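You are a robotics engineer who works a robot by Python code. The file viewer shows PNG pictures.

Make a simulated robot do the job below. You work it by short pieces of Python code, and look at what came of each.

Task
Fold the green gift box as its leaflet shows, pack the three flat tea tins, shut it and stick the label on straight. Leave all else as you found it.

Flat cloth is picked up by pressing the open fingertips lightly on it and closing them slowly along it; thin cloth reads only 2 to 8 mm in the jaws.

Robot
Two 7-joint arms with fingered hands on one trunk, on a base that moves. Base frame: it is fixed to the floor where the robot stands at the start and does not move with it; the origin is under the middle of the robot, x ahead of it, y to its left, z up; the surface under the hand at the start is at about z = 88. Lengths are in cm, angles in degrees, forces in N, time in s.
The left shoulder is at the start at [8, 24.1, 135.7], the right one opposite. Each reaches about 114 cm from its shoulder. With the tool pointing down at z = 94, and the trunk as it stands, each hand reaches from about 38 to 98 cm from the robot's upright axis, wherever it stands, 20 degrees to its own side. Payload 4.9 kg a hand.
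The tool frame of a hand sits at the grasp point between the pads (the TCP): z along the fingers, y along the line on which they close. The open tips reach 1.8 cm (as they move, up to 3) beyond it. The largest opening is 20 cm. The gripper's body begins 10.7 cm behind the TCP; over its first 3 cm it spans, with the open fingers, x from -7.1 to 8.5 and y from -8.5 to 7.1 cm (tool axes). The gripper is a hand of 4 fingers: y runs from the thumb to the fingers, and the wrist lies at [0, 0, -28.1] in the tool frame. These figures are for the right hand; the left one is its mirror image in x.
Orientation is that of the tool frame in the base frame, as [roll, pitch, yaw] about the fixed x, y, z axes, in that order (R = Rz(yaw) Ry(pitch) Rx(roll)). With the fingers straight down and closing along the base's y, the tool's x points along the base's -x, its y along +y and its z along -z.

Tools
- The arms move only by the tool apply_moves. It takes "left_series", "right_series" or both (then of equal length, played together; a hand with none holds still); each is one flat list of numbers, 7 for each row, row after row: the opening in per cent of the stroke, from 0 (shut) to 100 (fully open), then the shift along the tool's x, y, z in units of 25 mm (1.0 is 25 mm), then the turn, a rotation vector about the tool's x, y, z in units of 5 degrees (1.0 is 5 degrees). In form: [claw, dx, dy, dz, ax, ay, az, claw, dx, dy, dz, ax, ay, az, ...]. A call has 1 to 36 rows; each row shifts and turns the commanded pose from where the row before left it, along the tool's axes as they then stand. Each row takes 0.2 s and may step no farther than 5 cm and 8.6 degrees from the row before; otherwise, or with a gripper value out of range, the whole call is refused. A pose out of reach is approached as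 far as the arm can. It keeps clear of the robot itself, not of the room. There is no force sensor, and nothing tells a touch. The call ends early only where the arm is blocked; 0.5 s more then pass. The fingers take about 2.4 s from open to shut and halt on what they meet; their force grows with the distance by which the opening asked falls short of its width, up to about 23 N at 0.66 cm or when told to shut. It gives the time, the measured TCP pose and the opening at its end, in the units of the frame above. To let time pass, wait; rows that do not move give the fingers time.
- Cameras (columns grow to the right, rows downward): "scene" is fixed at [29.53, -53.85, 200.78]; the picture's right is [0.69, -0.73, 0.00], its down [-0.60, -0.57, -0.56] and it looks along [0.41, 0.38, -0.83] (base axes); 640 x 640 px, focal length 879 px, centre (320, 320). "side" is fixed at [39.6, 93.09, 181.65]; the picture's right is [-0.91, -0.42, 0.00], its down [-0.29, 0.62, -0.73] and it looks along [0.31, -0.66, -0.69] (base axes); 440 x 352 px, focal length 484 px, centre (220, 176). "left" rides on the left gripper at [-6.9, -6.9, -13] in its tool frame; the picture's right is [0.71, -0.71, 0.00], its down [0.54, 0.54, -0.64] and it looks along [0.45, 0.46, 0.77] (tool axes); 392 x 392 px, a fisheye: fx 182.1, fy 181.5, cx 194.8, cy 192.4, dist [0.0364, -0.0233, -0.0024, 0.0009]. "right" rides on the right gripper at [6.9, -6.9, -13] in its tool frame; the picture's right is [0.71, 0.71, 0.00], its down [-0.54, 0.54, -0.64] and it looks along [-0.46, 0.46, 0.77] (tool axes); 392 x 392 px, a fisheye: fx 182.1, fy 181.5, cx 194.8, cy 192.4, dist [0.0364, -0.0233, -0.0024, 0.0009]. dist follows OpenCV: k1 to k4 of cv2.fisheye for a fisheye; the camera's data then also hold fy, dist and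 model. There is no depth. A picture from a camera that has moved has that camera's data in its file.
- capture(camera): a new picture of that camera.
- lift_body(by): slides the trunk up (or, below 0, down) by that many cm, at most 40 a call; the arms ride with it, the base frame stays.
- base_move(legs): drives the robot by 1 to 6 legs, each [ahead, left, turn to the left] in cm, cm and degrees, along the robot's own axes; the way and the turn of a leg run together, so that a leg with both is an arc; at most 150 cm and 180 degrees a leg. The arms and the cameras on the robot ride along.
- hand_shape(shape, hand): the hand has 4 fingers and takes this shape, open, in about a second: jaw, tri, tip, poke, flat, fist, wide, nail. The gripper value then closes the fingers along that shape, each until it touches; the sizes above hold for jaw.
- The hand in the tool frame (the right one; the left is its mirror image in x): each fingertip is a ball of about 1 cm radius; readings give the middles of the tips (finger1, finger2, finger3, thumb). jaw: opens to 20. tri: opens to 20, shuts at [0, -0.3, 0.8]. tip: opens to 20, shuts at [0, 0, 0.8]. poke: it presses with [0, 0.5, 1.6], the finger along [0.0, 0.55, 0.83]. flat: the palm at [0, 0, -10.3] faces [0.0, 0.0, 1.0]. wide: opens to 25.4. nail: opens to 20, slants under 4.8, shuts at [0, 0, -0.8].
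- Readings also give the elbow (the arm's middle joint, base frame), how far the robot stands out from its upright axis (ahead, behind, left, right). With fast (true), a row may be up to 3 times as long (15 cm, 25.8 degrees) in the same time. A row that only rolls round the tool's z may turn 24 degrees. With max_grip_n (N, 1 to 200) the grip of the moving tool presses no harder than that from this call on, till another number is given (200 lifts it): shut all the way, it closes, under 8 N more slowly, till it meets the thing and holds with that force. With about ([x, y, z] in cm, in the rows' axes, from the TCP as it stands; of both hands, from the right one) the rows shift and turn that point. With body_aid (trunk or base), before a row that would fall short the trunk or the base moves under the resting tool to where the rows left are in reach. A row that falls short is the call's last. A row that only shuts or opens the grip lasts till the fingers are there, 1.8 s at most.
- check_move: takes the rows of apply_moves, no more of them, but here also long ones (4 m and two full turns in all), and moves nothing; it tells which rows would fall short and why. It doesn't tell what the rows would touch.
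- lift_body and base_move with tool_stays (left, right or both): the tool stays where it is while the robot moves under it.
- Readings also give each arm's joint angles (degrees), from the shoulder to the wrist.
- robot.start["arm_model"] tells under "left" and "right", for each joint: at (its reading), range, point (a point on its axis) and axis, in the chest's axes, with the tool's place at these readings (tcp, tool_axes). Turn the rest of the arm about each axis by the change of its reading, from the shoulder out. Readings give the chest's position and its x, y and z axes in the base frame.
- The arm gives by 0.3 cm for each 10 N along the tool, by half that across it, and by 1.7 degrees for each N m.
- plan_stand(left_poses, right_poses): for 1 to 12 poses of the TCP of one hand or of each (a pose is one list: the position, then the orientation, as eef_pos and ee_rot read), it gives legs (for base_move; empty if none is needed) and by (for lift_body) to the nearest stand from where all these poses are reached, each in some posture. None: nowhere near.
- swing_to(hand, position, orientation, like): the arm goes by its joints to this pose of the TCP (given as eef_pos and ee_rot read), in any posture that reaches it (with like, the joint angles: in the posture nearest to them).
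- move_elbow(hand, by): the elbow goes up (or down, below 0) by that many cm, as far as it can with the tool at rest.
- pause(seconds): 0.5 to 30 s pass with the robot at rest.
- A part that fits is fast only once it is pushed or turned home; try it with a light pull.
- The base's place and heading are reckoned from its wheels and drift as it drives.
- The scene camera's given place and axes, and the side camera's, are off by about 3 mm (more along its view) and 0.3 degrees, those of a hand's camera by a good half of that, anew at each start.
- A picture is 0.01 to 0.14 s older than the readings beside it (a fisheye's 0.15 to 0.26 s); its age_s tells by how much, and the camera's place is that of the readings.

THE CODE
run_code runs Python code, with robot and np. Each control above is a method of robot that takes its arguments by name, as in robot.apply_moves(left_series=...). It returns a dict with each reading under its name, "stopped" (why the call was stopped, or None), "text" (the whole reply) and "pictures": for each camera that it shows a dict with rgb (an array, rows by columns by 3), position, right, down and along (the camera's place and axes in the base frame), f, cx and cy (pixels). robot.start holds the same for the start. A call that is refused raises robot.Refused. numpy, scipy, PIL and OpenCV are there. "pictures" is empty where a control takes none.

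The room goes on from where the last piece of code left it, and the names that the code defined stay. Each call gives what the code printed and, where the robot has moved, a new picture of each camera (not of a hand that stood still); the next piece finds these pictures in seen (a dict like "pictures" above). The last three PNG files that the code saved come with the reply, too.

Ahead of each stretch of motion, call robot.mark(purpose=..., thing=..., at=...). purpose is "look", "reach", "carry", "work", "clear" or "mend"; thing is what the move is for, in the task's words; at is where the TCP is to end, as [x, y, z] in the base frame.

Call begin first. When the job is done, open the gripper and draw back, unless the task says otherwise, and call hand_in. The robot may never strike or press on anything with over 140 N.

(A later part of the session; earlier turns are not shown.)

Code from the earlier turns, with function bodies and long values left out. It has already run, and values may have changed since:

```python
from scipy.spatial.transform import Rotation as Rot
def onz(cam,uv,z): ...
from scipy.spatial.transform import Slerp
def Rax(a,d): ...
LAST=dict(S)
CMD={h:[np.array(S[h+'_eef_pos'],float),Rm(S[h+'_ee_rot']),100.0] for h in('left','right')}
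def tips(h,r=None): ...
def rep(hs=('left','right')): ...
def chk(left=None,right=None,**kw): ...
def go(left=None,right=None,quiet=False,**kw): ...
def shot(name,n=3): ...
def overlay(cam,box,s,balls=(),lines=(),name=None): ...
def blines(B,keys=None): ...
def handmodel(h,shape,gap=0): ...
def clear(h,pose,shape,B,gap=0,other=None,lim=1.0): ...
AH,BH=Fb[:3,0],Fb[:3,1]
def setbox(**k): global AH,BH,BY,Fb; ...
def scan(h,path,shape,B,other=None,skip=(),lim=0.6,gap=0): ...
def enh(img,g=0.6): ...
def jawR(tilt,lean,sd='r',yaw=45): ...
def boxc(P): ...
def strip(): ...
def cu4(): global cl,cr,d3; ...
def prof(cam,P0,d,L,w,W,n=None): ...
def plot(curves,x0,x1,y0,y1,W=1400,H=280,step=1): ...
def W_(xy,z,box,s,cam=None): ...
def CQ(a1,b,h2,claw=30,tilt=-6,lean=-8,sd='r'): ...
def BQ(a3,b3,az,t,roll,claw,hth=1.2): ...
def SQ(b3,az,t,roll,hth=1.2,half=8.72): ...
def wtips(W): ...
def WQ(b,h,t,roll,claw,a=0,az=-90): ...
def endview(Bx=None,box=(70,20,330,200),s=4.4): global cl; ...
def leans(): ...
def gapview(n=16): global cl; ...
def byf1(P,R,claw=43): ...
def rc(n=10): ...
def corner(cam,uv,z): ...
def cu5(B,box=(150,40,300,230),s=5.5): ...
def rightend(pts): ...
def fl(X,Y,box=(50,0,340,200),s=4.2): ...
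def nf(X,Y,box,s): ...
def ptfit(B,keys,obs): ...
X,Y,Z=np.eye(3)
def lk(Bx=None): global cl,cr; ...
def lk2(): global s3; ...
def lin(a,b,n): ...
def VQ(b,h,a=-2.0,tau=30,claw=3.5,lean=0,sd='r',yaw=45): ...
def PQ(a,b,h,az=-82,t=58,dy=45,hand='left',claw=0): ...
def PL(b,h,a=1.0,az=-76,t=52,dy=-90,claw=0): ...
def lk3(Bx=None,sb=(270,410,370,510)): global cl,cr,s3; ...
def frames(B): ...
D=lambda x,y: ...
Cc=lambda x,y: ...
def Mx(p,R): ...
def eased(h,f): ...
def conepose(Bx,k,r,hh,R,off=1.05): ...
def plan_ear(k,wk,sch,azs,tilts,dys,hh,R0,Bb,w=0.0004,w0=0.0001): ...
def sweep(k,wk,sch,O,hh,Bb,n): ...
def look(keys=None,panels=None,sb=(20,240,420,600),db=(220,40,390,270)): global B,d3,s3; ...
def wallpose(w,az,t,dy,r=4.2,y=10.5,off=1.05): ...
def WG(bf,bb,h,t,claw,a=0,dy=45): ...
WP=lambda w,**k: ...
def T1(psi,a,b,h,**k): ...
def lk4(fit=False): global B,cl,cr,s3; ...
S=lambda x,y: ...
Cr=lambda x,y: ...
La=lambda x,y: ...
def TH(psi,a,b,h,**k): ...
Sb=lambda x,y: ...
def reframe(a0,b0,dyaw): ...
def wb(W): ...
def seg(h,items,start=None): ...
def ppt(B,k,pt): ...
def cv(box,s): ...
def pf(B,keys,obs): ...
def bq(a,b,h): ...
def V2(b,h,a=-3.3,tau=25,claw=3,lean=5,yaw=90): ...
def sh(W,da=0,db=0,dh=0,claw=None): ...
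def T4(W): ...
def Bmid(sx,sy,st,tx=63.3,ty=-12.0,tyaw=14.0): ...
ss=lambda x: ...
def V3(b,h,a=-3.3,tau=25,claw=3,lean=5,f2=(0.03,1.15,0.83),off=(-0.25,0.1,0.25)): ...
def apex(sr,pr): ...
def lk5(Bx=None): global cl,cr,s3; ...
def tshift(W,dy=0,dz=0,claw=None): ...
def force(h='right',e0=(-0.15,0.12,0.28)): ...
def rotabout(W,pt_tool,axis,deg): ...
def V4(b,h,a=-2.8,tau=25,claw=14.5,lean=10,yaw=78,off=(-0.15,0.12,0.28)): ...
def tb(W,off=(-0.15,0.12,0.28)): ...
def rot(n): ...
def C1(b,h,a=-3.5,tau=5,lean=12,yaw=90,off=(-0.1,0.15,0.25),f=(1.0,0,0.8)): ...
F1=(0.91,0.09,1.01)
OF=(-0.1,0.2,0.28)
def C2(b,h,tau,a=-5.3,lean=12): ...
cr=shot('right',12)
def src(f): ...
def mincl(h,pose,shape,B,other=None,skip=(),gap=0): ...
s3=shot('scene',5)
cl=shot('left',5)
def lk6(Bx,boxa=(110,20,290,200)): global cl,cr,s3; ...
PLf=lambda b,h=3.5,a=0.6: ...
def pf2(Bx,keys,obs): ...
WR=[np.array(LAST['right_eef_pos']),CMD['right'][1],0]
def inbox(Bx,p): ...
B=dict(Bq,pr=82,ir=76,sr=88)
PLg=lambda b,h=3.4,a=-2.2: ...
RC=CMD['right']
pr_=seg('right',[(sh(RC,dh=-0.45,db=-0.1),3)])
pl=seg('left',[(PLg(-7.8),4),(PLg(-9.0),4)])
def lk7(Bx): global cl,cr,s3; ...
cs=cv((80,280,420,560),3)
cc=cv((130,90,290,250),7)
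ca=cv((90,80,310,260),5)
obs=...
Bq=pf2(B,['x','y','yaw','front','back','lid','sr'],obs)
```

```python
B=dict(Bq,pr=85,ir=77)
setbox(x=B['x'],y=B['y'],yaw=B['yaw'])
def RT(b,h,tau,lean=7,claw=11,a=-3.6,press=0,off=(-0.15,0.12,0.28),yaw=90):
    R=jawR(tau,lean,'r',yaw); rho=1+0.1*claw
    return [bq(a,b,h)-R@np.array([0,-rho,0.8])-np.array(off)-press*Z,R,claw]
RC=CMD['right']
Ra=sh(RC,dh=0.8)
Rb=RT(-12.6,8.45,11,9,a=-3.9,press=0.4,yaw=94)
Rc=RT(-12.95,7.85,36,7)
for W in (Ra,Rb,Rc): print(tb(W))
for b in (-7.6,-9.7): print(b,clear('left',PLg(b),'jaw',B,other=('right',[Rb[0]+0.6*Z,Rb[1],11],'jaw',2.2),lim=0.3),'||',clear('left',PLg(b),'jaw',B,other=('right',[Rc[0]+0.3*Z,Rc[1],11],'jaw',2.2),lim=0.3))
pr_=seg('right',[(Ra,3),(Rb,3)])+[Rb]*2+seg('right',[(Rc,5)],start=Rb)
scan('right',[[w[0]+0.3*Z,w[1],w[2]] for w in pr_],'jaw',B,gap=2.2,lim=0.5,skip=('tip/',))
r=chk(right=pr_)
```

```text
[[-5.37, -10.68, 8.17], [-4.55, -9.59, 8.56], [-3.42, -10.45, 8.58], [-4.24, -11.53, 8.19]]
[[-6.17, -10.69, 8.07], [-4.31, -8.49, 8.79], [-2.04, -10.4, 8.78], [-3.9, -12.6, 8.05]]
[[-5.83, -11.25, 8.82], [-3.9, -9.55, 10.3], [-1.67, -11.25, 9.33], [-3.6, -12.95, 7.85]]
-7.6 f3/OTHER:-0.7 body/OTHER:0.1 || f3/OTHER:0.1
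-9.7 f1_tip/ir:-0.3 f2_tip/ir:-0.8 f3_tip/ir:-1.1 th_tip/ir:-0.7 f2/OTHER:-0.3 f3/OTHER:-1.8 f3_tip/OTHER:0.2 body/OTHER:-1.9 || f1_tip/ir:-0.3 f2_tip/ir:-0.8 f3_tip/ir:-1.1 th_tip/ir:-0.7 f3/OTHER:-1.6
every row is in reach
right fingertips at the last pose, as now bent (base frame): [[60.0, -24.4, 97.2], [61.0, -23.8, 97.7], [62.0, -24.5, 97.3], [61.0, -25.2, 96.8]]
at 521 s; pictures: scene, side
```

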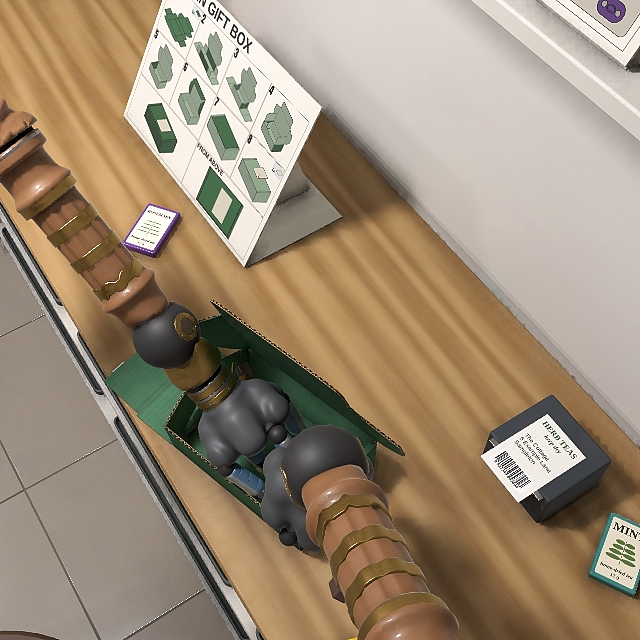

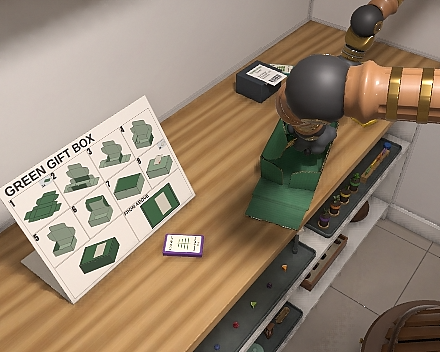

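```python
Ra=sh(RC,dh=1.28,db=0.08)
robot.mark(purpose='work',thing='right inner side panel of the gift box',at=Ra[0].round(1).tolist())
go(left=seg('left',[(PLg(-7.1),3)]),right=[RC]*1+seg('right',[(Ra,4)]),quiet=True)
print(force('right'),force('left',(-0.07,-0.02,-0.1)))
lk7(dict(B,pr=60,ir=85))
```

```text
[-7. -0. -3.] [  8.  -3. -10.]
L [[-2.29, -5.99, 2.17], [-2.59, -6.76, 3.4], [-1.64, -7.53, 3.98], [-1.18, -6.61, 3.07]]
R [[-5.14, -10.3, 8.73], [-4.3, -9.45, 9.15], [-3.22, -10.19, 9.05], [-4.15, -11.05, 8.79]]
at 526 s; pictures: scene, left, side, b.png, a.png, c.png
```

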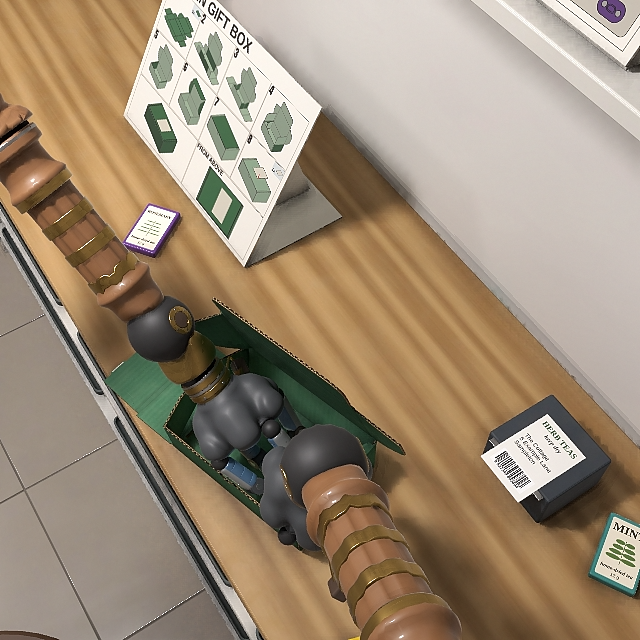

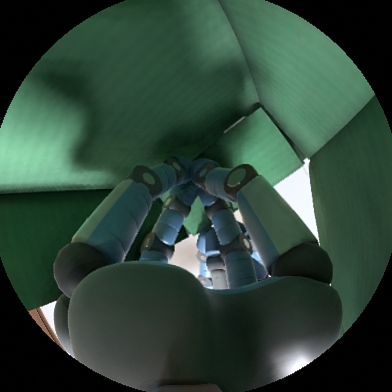

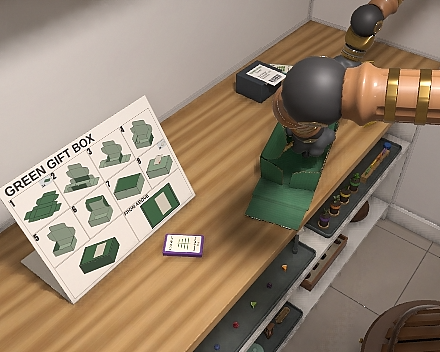

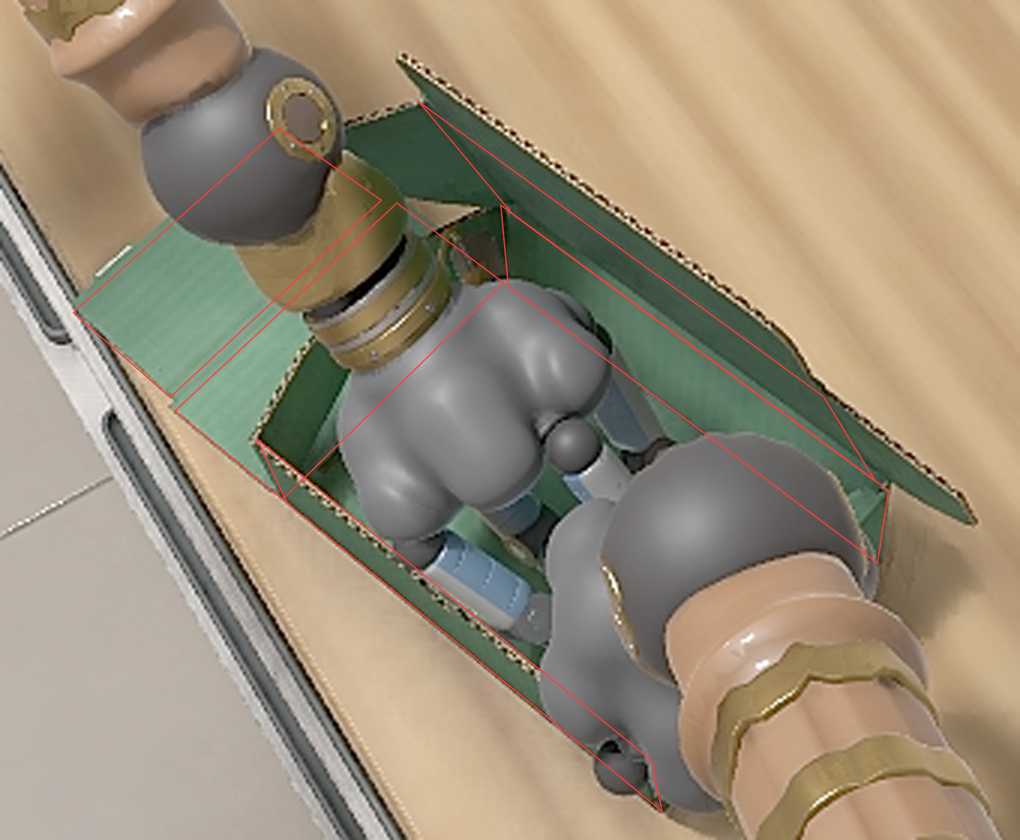

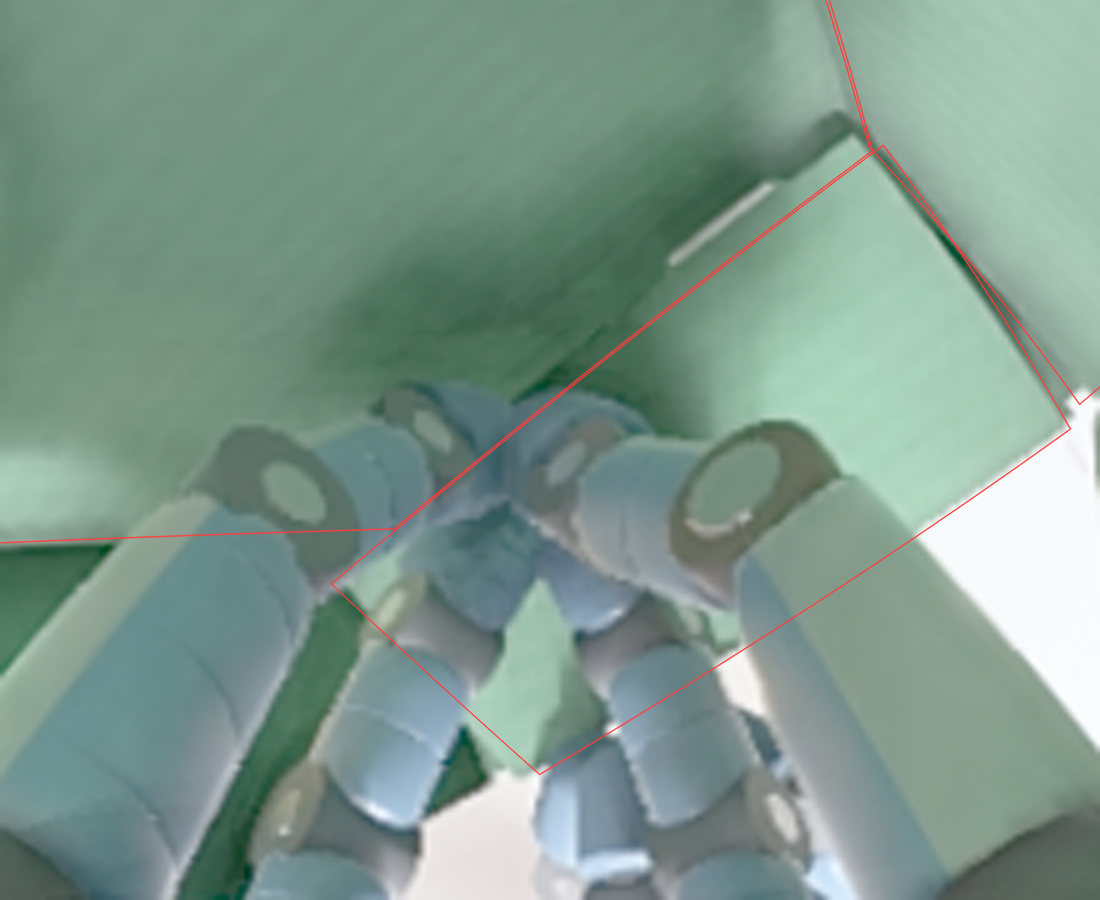

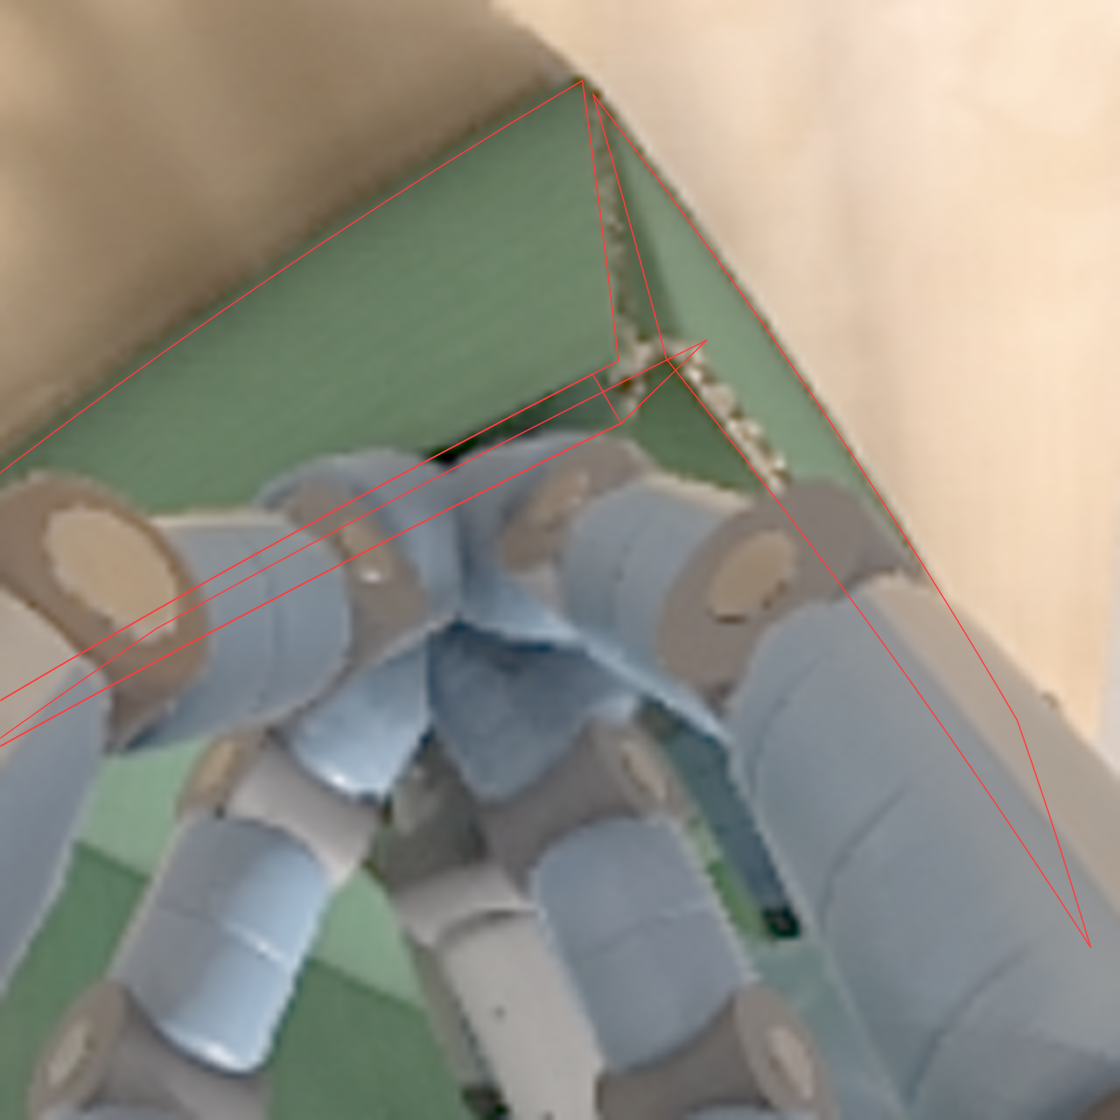

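```python
ca=cv((90,80,310,260),5)
Bq=pf2(dict(B,sr=91,pr=70,ir=85),['pr','ir'],[(cl,'ir',(7.08,7.1),'B',ca(851,137)),(cl,'ir',(0,7.3),'B',ca(1070,428))])
rep(['right']); print(LAST["right joints allow a turn about the tool's z of"])
RC=CMD['right']; pa=np.array(LAST['right_eef_pos']); Tt=np.array(tips('right')); Ft=(Tt-pa)@RC[1]; print(Ft.round(2))
E0=pa-RC[0]+0.18*Z; print(E0)
def piv(R,i,pt,f=None,claw=0): return [np.array(pt)-R@(Ft[i] if f is None else np.array(f))-E0,R,claw]
path=[]
for k in range(1,6): path.append(piv(Rax(Z,7*k)@RC[1],3,Tt[3]))
R1=path[-1][1]; f1p=path[-1][0]+E0+R1@Ft[0]; print('f1',boxc(f1p).round(2))
R2=jawR(11,14,'r',90)
sl=Slerp([0,1],Rot.from_matrix([R1,R2])); print(np.degrees(Rot.from_matrix(R1.T@R2).magnitude()))
for k in range(1,7): path.append(piv(sl(k/6).as_matrix(),0,f1p))
for w in path: print([boxc(w[0]+E0+w[1]@f).round(2).tolist() for f in Ft], clear('right',[w[0]+E0,w[1],0],'jaw',B,other=('left',CMD['left'],'jaw',0),lim=0.3).replace('_tip/','_t/'))
r=chk(right=path)
```

```text
{'pr': 71.39, 'ir': 89.63} [[1.1, 0.5], [-0.6, -1.1]]
t 522.3 stopped None
right jaw p [ 60.09 -24.26  97.8 ] err [-0.05  0.12  0.36] rerr [ 0.    0.   -0.05] gap 0.0 q [58.8, 91.5, -120.4, 117.8, 72.3, -46.5, -37.2] elb [34.38, -60.46, 145.12]
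   tips tool [[0.84, 0.28, 0.88], [-0.16, 1.05, 0.81], [-1.1, 0.14, 0.94], [-0.04, -0.59, 0.84]]
   tips base [[59.37, -23.94, 96.83], [60.16, -23.04, 97.25], [61.28, -23.72, 97.15], [60.39, -24.63, 96.89]]
[260.0, -150.0]
[[ 0.84  0.28  0.88]
 [-0.16  1.05  0.81]
 [-1.1   0.14  0.94]
 [-0.04 -0.59  0.84]]
[-0.05  0.12  0.54]
f1 [ -5.39 -11.     8.73]
41.92558523367045
[[-5.22, -10.42, 8.73], [-4.49, -9.48, 9.15], [-3.33, -10.09, 9.05], [-4.15, -11.05, 8.79]] f1_t/pr:0.3 th_t/pr:0.3 f1_t/ir:0.3
[[-5.29, -10.56, 8.73], [-4.68, -9.53, 9.15], [-3.45, -9.99, 9.05], [-4.15, -11.05, 8.79]] f1_t/pr:0.3 th_t/pr:0.3 f1_t/ir:0.3 th_t/ir:0.3
[[-5.34, -10.7, 8.73], [-4.86, -9.61, 9.15], [-3.59, -9.92, 9.05], [-4.15, -11.05, 8.79]] f1_t/pr:0.2 th_t/pr:0.3 f1_t/ir:0.2 th_t/ir:0.3
[[-5.37, -10.85, 8.73], [-5.03, -9.7, 9.15], [-3.73, -9.85, 9.05], [-4.15, -11.05, 8.79]] f1_t/pr:0.2 th_t/pr:0.3 f1_t/ir:0.2 th_t/ir:0.3
[[-5.39, -11.0, 8.73], [-5.19, -9.82, 9.15], [-3.88, -9.81, 9.05], [-4.15, -11.05, 8.79]] f1_t/pr:0.3 th_t/pr:0.3 f1_t/ir:0.3 th_t/ir:0.3
[[-5.39, -11.0, 8.73], [-5.05, -9.85, 9.16], [-3.75, -10.0, 9.06], [-4.17, -11.2, 8.8]] f1_t/pr:0.3 th_t/pr:0.3 f1_t/ir:0.3
[[-5.39, -11.0, 8.73], [-4.91, -9.9, 9.16], [-3.64, -10.21, 9.07], [-4.2, -11.34, 8.8]] f1_t/pr:0.2 f1_t/ir:0.3
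[[-5.39, -11.0, 8.73], [-4.79, -9.97, 9.17], [-3.56, -10.43, 9.09], [-4.25, -11.48, 8.81]] f1_t/pr:0.2 f1_t/ir:0.3
[[-5.39, -11.0, 8.73], [-4.67, -10.05, 9.17], [-3.51, -10.66, 9.1], [-4.32, -11.62, 8.81]] f1_t/pr:0.2 f1_t/ir:0.3
[[-5.39, -11.0, 8.73], [-4.56, -10.15, 9.18], [-3.48, -10.89, 9.11], [-4.41, -11.74, 8.82]] f1_t/pr:0.2 f1_t/ir:0.2
[[-5.39, -11.0, 8.73], [-4.47, -10.25, 9.18], [-3.48, -11.12, 9.12], [-4.5, -11.86, 8.82]] f1_t/pr:0.2 f1_t/ir:0.2
every row is in reach
right fingertips at the last pose, as now bent (base frame): [[59.1, -24.5, 96.5], [60.0, -23.8, 97.0], [61.0, -24.6, 96.9], [60.0, -25.4, 96.6]]
at 528 s; pictures: scene, side
```

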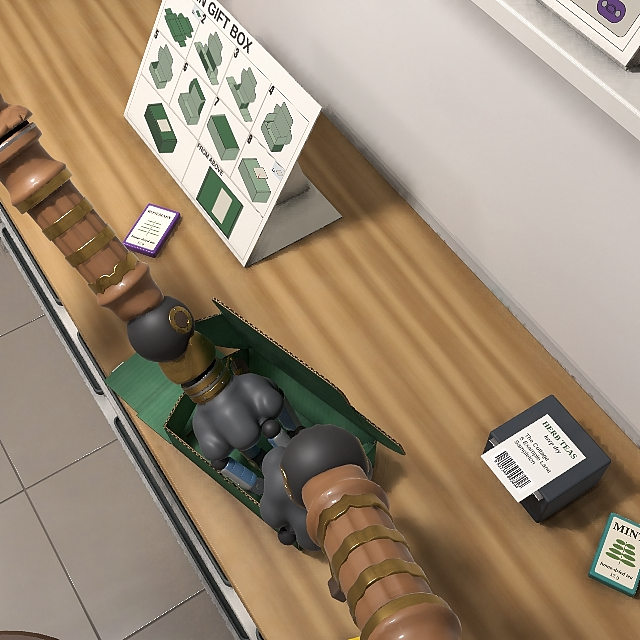

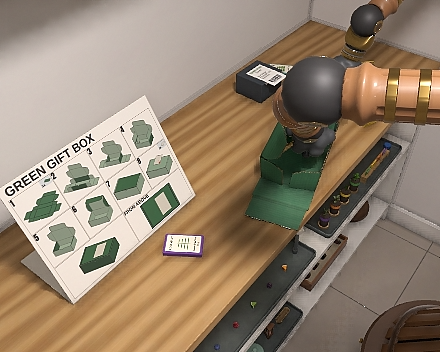

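```python
E0=pa-RC[0]+0.22*Z
path=[piv(RC[1],3,Tt[3])]
for s in (0.08,0.24,0.42,0.6,0.78,0.93,1.0): path.append(piv(Rax(Z,35*s)@RC[1],3,Tt[3]))
for s in (0.06,0.2,0.35,0.5,0.65,0.8,0.94,1.0): path.append(piv(sl(s).as_matrix(),0,f1p))
robot.mark(purpose='work',thing='right side wall of the gift box',at=path[-1][0].round(1).tolist())
go(right=path); print(force('right'))
B=dict(B,sr=91,pr=71.4,ir=89.6)
lk7(B)
```

```text
t 531.4 stopped None
right jaw p [ 60.   -25.04  97.86] err [0.15 0.14 0.62] rerr [ 0.59 -0.07 -0.12] gap 0.0 q [61.1, 90.8, -120.4, 120.5, 65.4, -46.7, -26.7] elb [32.3, -61.55, 143.95]
   tips tool [[0.84, 0.28, 0.88], [-0.19, 0.96, 0.92], [-1.1, 0.14, 0.94], [-0.04, -0.59, 0.84]]
   tips base [[59.36, -24.62, 96.87], [60.3, -23.9, 97.22], [61.26, -24.64, 97.26], [60.29, -25.43, 96.96]]
[-22.  -2. -15.]
L [[-2.29, -5.99, 2.14], [-2.59, -6.76, 3.37], [-1.64, -7.53, 3.95], [-1.18, -6.61, 3.04]]
R [[-5.19, -10.98, 8.77], [-4.21, -10.31, 9.12], [-3.28, -11.11, 9.16], [-4.3, -11.84, 8.86]]
at 535 s; pictures: scene, right, side, b.png, a.png, c.png
```

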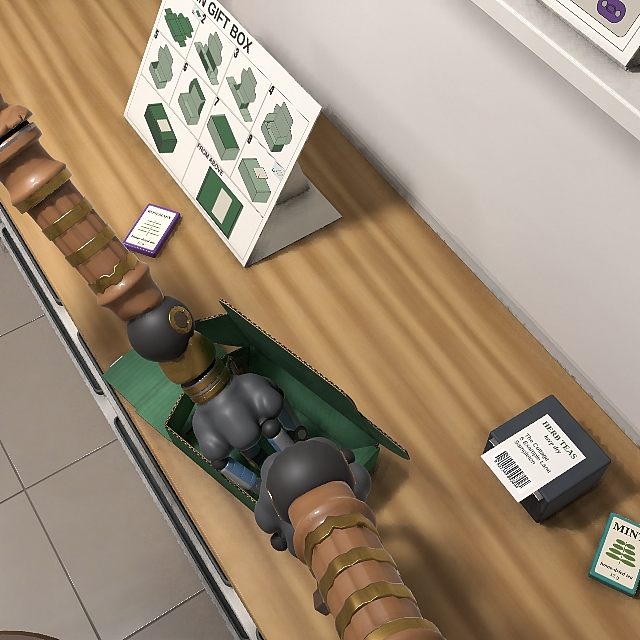

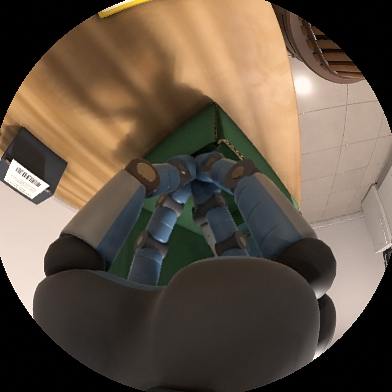

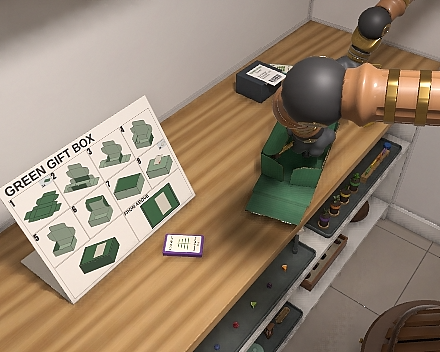

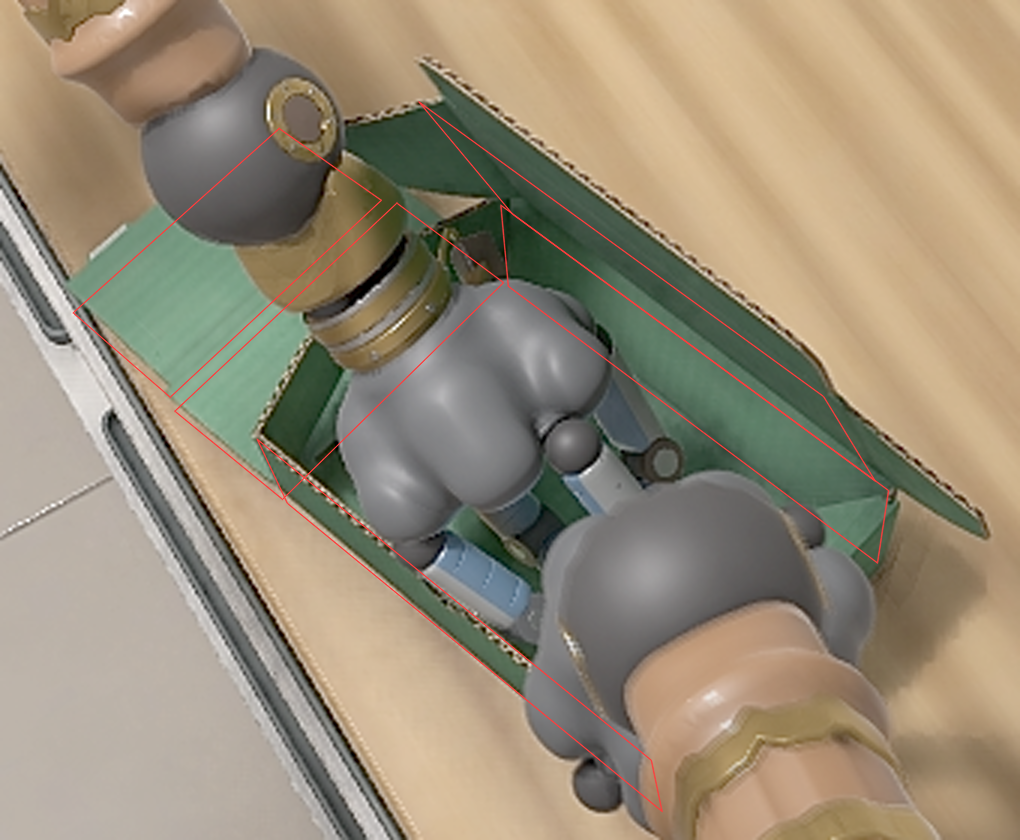

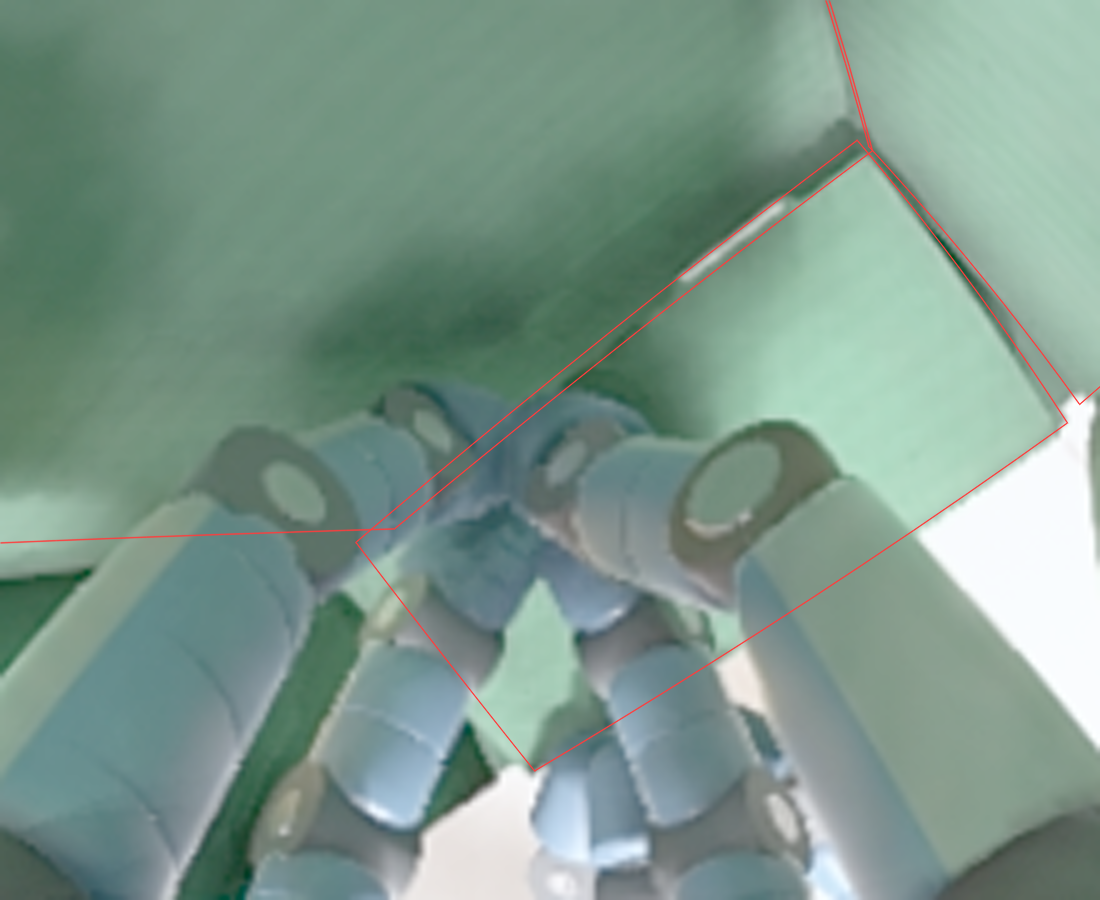

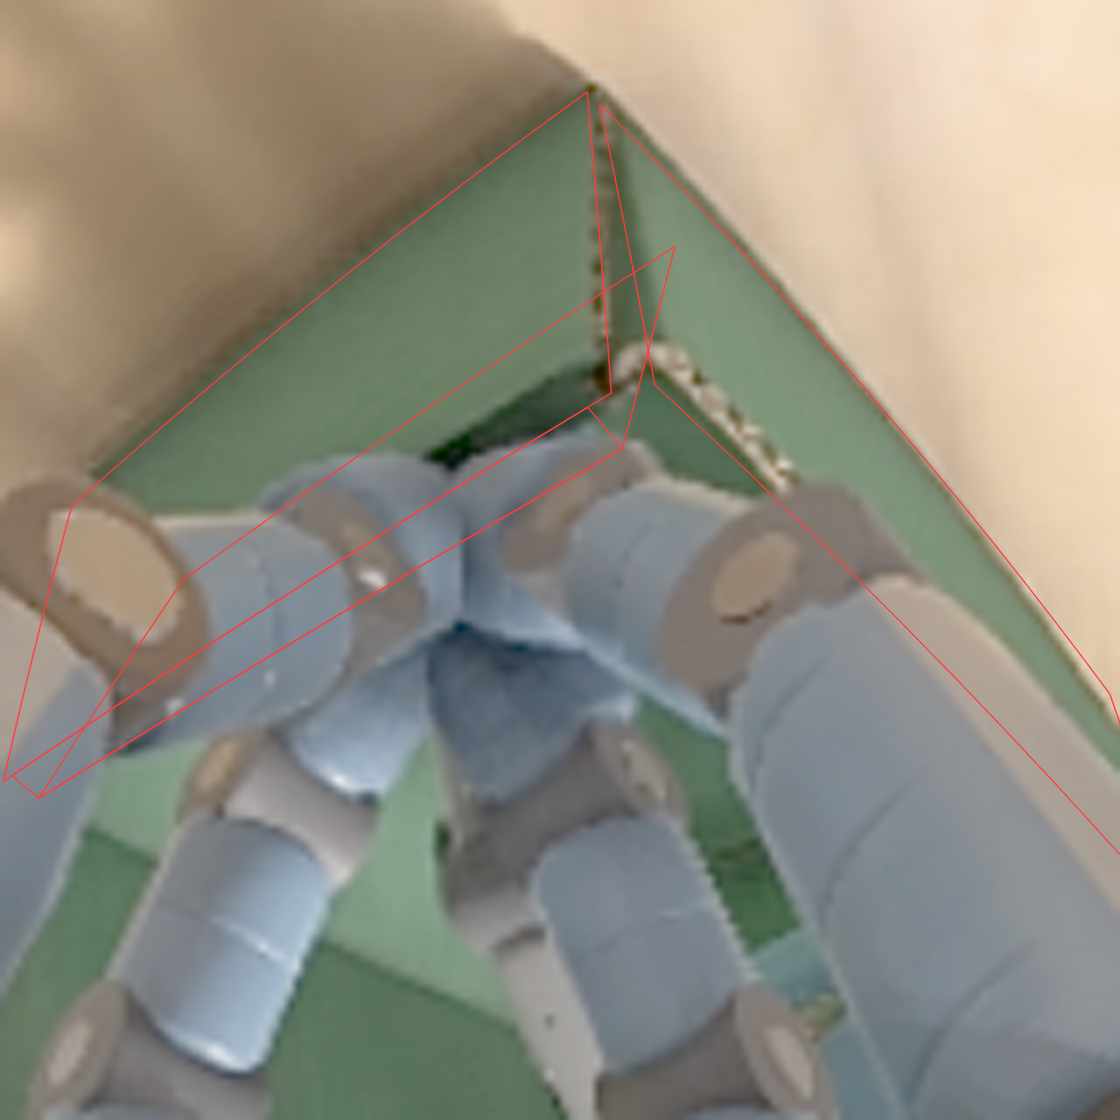

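```python
Fth=np.array([-0.04,-0.62,0.85])
def comp(R,F):
    t=R.T@F; return R@(t/np.array([66.7,66.7,33.3]))
def RH(b,h,tau,N=18,Hb=0,lean=10,a=-4.3,off=(-0.05,0.12,0.26)):
    R=jawR(tau,lean,'r',90)
    return [bq(a,b,h)-R@Fth-np.array(off)+comp(R,-N*Z+Hb*BH),R,0]
path=[]
for s in (0.05,0.17,0.32,0.48,0.64,0.8,0.94,1.0):
    path.append(RH(-11.84+0.55*min(1,s*2.5)-0.85*s,8.82-0.32*s,11+44*s,N=16+4*s,Hb=2,lean=14-4*s))
print(path[0][0]-CMD['right'][0])
scan('right',[[w[0]+0.6*Z,w[1],0] for w in path],'jaw',B,other=('left',PLg(-9.7),'jaw',0),lim=0.4,skip=('tip/pr','tip/ir','tip/sr'))
H,N_=handmodel('right','jaw',0); Q=path[-1][0]+H[:,:3]@path[-1][1].T; print((Q[:,2]-H[:,3]).min())
r=chk(right=path)
```

```text
[ 0.25  0.14 -0.14]
0 [ 60.1 -25.   97.7] f1_tip/OTHER:0.4 f2/OTHER:-0.2 f2_tip/OTHER:-0.9 f3/OTHER:0.1 f3_tip/OTHER:-0.7
1 [ 60.1 -25.1  97.7] f1_tip/OTHER:0.3 f2/OTHER:-0.0 f2_tip/OTHER:-0.9 f3/OTHER:0.2 f3_tip/OTHER:-0.8 th_tip/OTHER:0.4
2 [ 60.1 -25.1  97.7] th_tip/efr:0.3 f1_tip/OTHER:0.3 f2/OTHER:0.2 f2_tip/OTHER:-0.9 f3/OTHER:0.3 f3_tip/OTHER:-0.8 th_tip/OTHER:0.3
3 [ 60.1 -25.2  97.7] th_tip/efr:0.2 f1_tip/OTHER:0.4 f2_tip/OTHER:-0.8 f3_tip/OTHER:-0.8 th_tip/OTHER:0.2
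4 [ 60.1 -25.4  97.6] th_tip/efr:0.2 f2_tip/OTHER:-0.6 f3_tip/OTHER:-0.6 th_tip/OTHER:0.3
5 [ 60.1 -25.7  97.6] th_tip/efr:0.2 f2_tip/OTHER:-0.4 f3_tip/OTHER:-0.5 th_tip/OTHER:0.4
6 [ 60.2 -25.9  97.5] th_tip/efr:0.2 f2_tip/OTHER:-0.1 f3_tip/OTHER:-0.3
7 [ 60.2 -26.   97.5] th_tip/efr:0.2 f2_tip/OTHER:-0.1 f3_tip/OTHER:-0.3
94.59502200950963
every row is in reach
right fingertips at the last pose, as now bent (base frame): [[59.2, -24.9, 96.8], [60.2, -24.5, 97.4], [61.2, -25.0, 96.9], [60.3, -25.5, 96.2]]
at 537 s; pictures: scene, side
```

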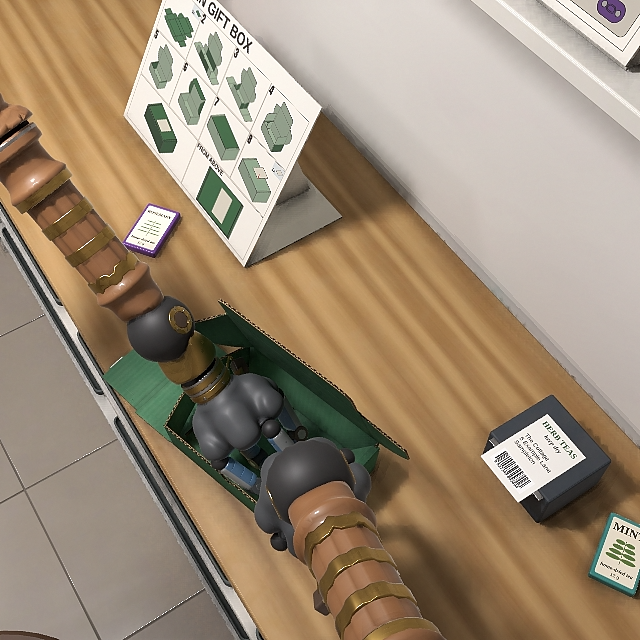

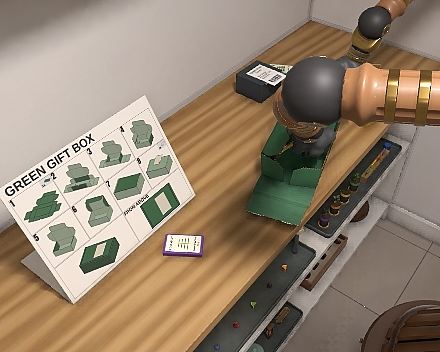

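```python
path=[RH(-11.84+0.55*min(1,s*2.5)-0.85*s,8.82-0.32*s,11+44*s,N=16+4*s,Hb=2,lean=14-4*s,off=(0.15-0.15*s,0.12,0.26)) for s in (0.05,0.15,0.28,0.42,0.56,0.7,0.84,0.95,1.0)]
robot.mark(purpose='work',thing='right side wall of the gift box',at=path[-1][0].round(1).tolist())
go(right=path); print(force('right',(0,0.12,0.26)))
lk7(B)
```

```text
t 539.1 stopped None
right jaw p [ 60.1  -25.9   97.39] err [-0.03  0.11  0.49] rerr [ 0.2  -0.09 -0.04] gap 0.0 q [76.5, 66.6, -109.9, 94.3, 123.6, -56.5, -100.3] elb [21.13, -62.33, 126.86]
   tips tool [[1.03, 0.43, 0.92], [-0.18, 1.13, 0.9], [-1.1, 0.14, 0.94], [0.06, -0.5, 0.89]]
   tips base [[59.06, -24.96, 97.04], [60.12, -24.51, 97.83], [61.21, -24.98, 97.17], [60.18, -25.45, 96.48]]
[  1.  -3. -13.]
L [[-2.15, -6.07, 2.03], [-2.46, -6.84, 3.26], [-1.51, -7.61, 3.84], [-1.04, -6.68, 2.93]]
R [[-5.5, -11.29, 8.94], [-4.41, -10.91, 9.73], [-3.36, -11.45, 9.07], [-4.42, -11.85, 8.38]]
at 544 s; pictures: scene, right, side, b.png, a.png, c.png
```

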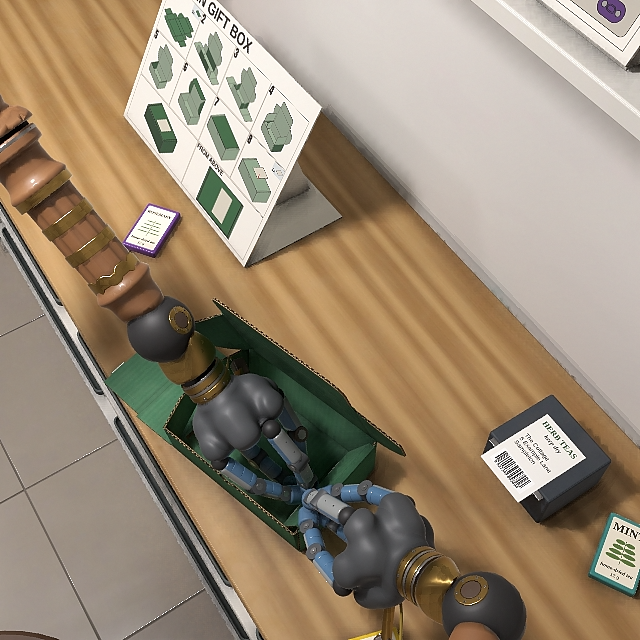

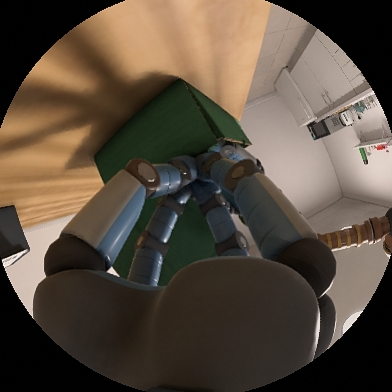

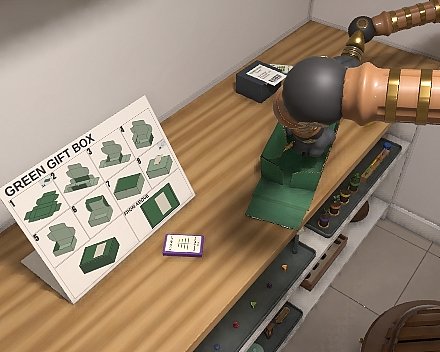

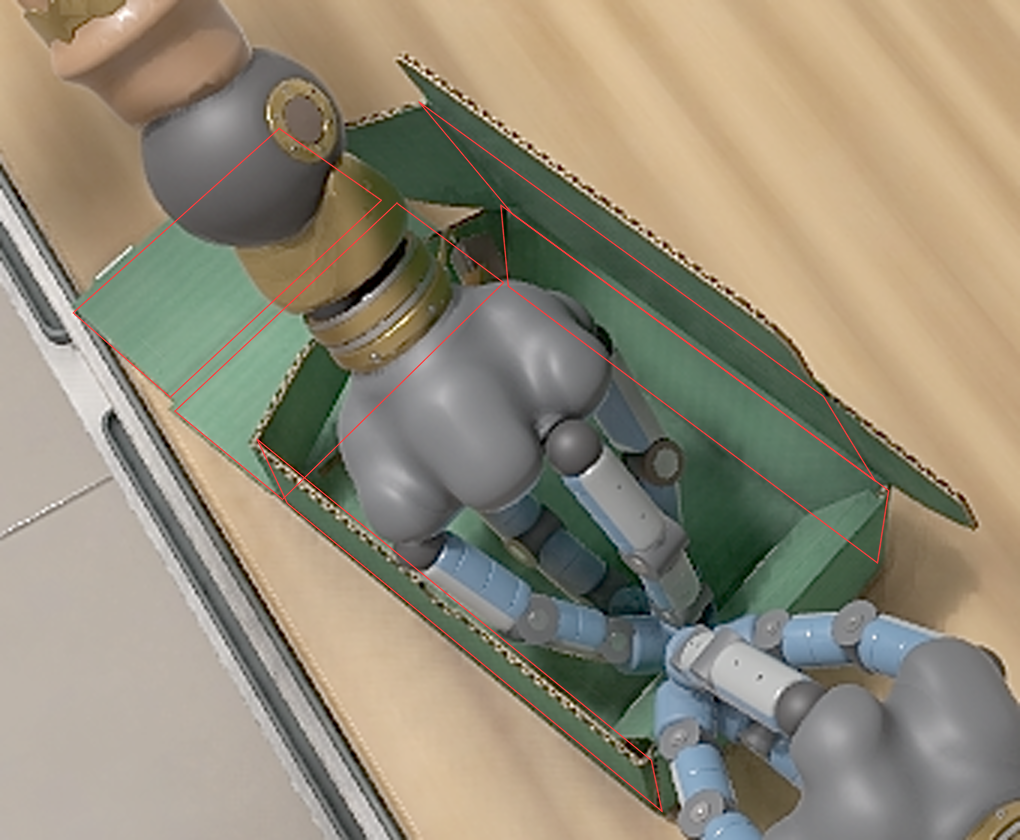

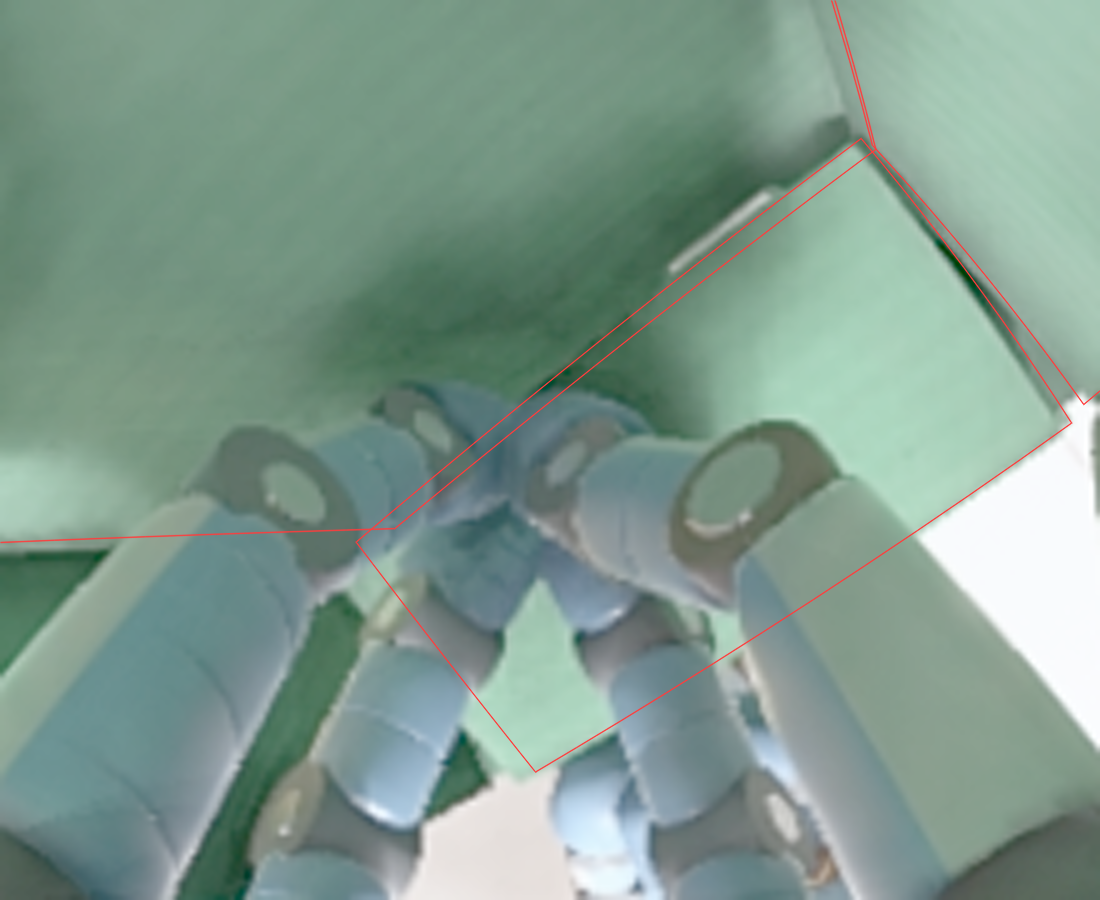

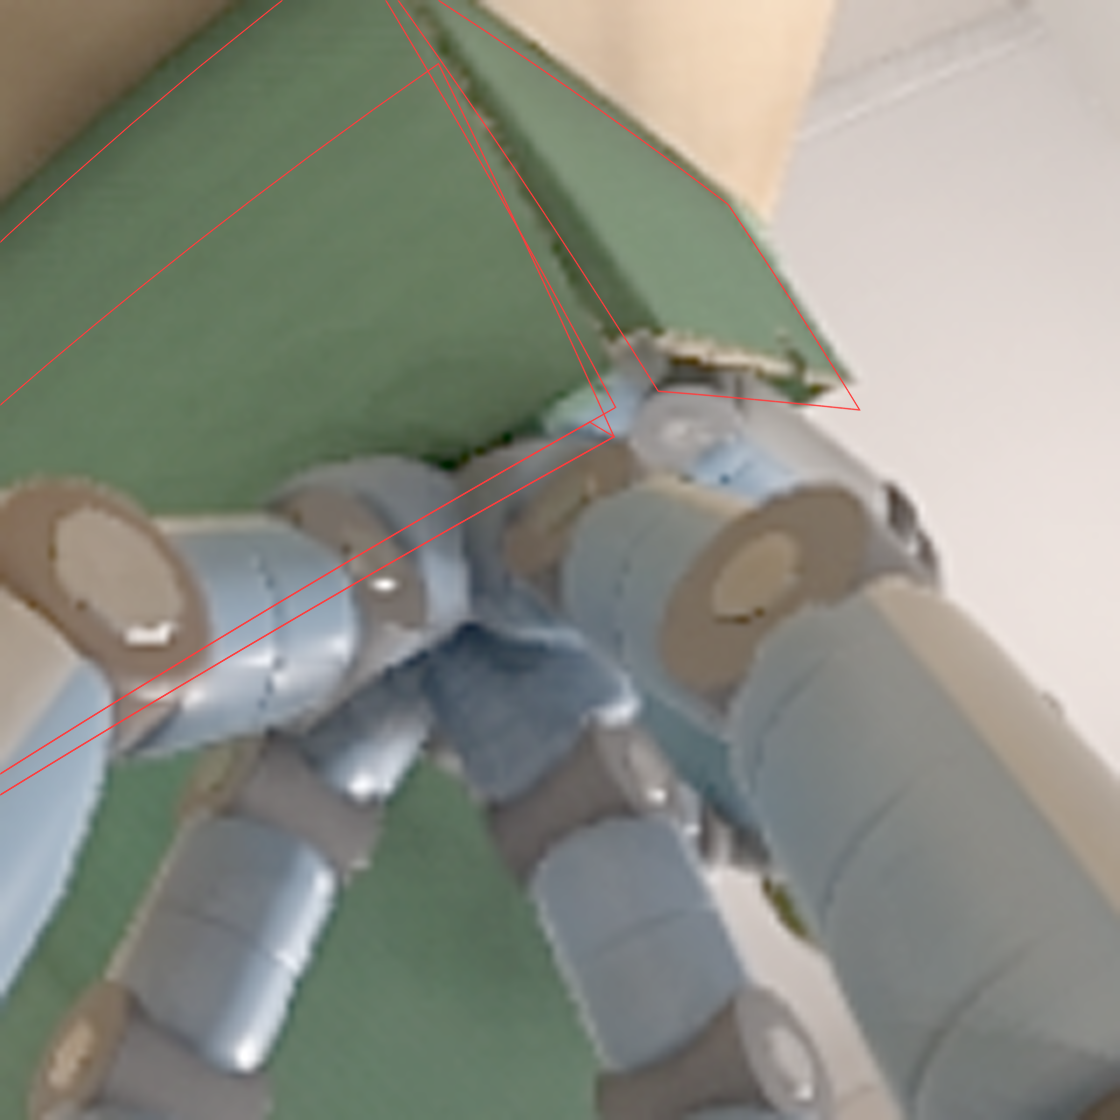

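```python
Fth=np.array([0.06,-0.5,0.89])
Rp=RH(-12.0,8.36,63,N=40,Hb=4,lean=10,a=-4.42,off=(-0.03,0.12,0.26))
pr_=seg('right',[(Rp,3)]); pl=[CMD['left']]*1+seg('left',[(PLg(-8.1),2),(PLg(-9.1),4)])
robot.mark(purpose='work',thing='right inner side panel of the gift box',at=PLg(-9.7)[0].round(1).tolist())
go(left=pl,right=pr_,quiet=True)
print(force('right',(-0.03,0.12,0.26)),force('left',(-0.07,-0.02,-0.1)))
def lk8(Bx):
    global s3,cl,cr
    s3=shot('scene',8); cl=shot('left',8); cr=shot('right',5)
    print('L',[boxc(p).round(2).tolist() for p in tips('left')])
    print('R',[boxc(p).round(2).tolist() for p in tips('right')])
    overlay(dict(s3,rgb=enh(s3['rgb'],0.55)),(255,425,395,565),8,lines=blines(Bx,('front','back','sr','pr','ir')),name='b.png')
    overlay(dict(cl,rgb=enh(cl['rgb'],0.42)),(170,70,320,200),7,lines=blines(Bx,('base','back','ir')),name='a.png')
lk8(dict(B,pr=72,ir=100))
```

```text
[ -1.   7. -26.] [  9. -16.  -2.]
L [[-2.31, -7.75, 2.09], [-2.62, -8.52, 3.32], [-1.66, -9.24, 3.83], [-1.2, -8.37, 2.99]]
R [[-5.41, -11.49, 8.86], [-4.41, -11.25, 9.6], [-3.36, -11.7, 8.9], [-4.35, -12.14, 8.35]]
at 551 s; pictures: scene, right, left, side, b.png, a.png
```

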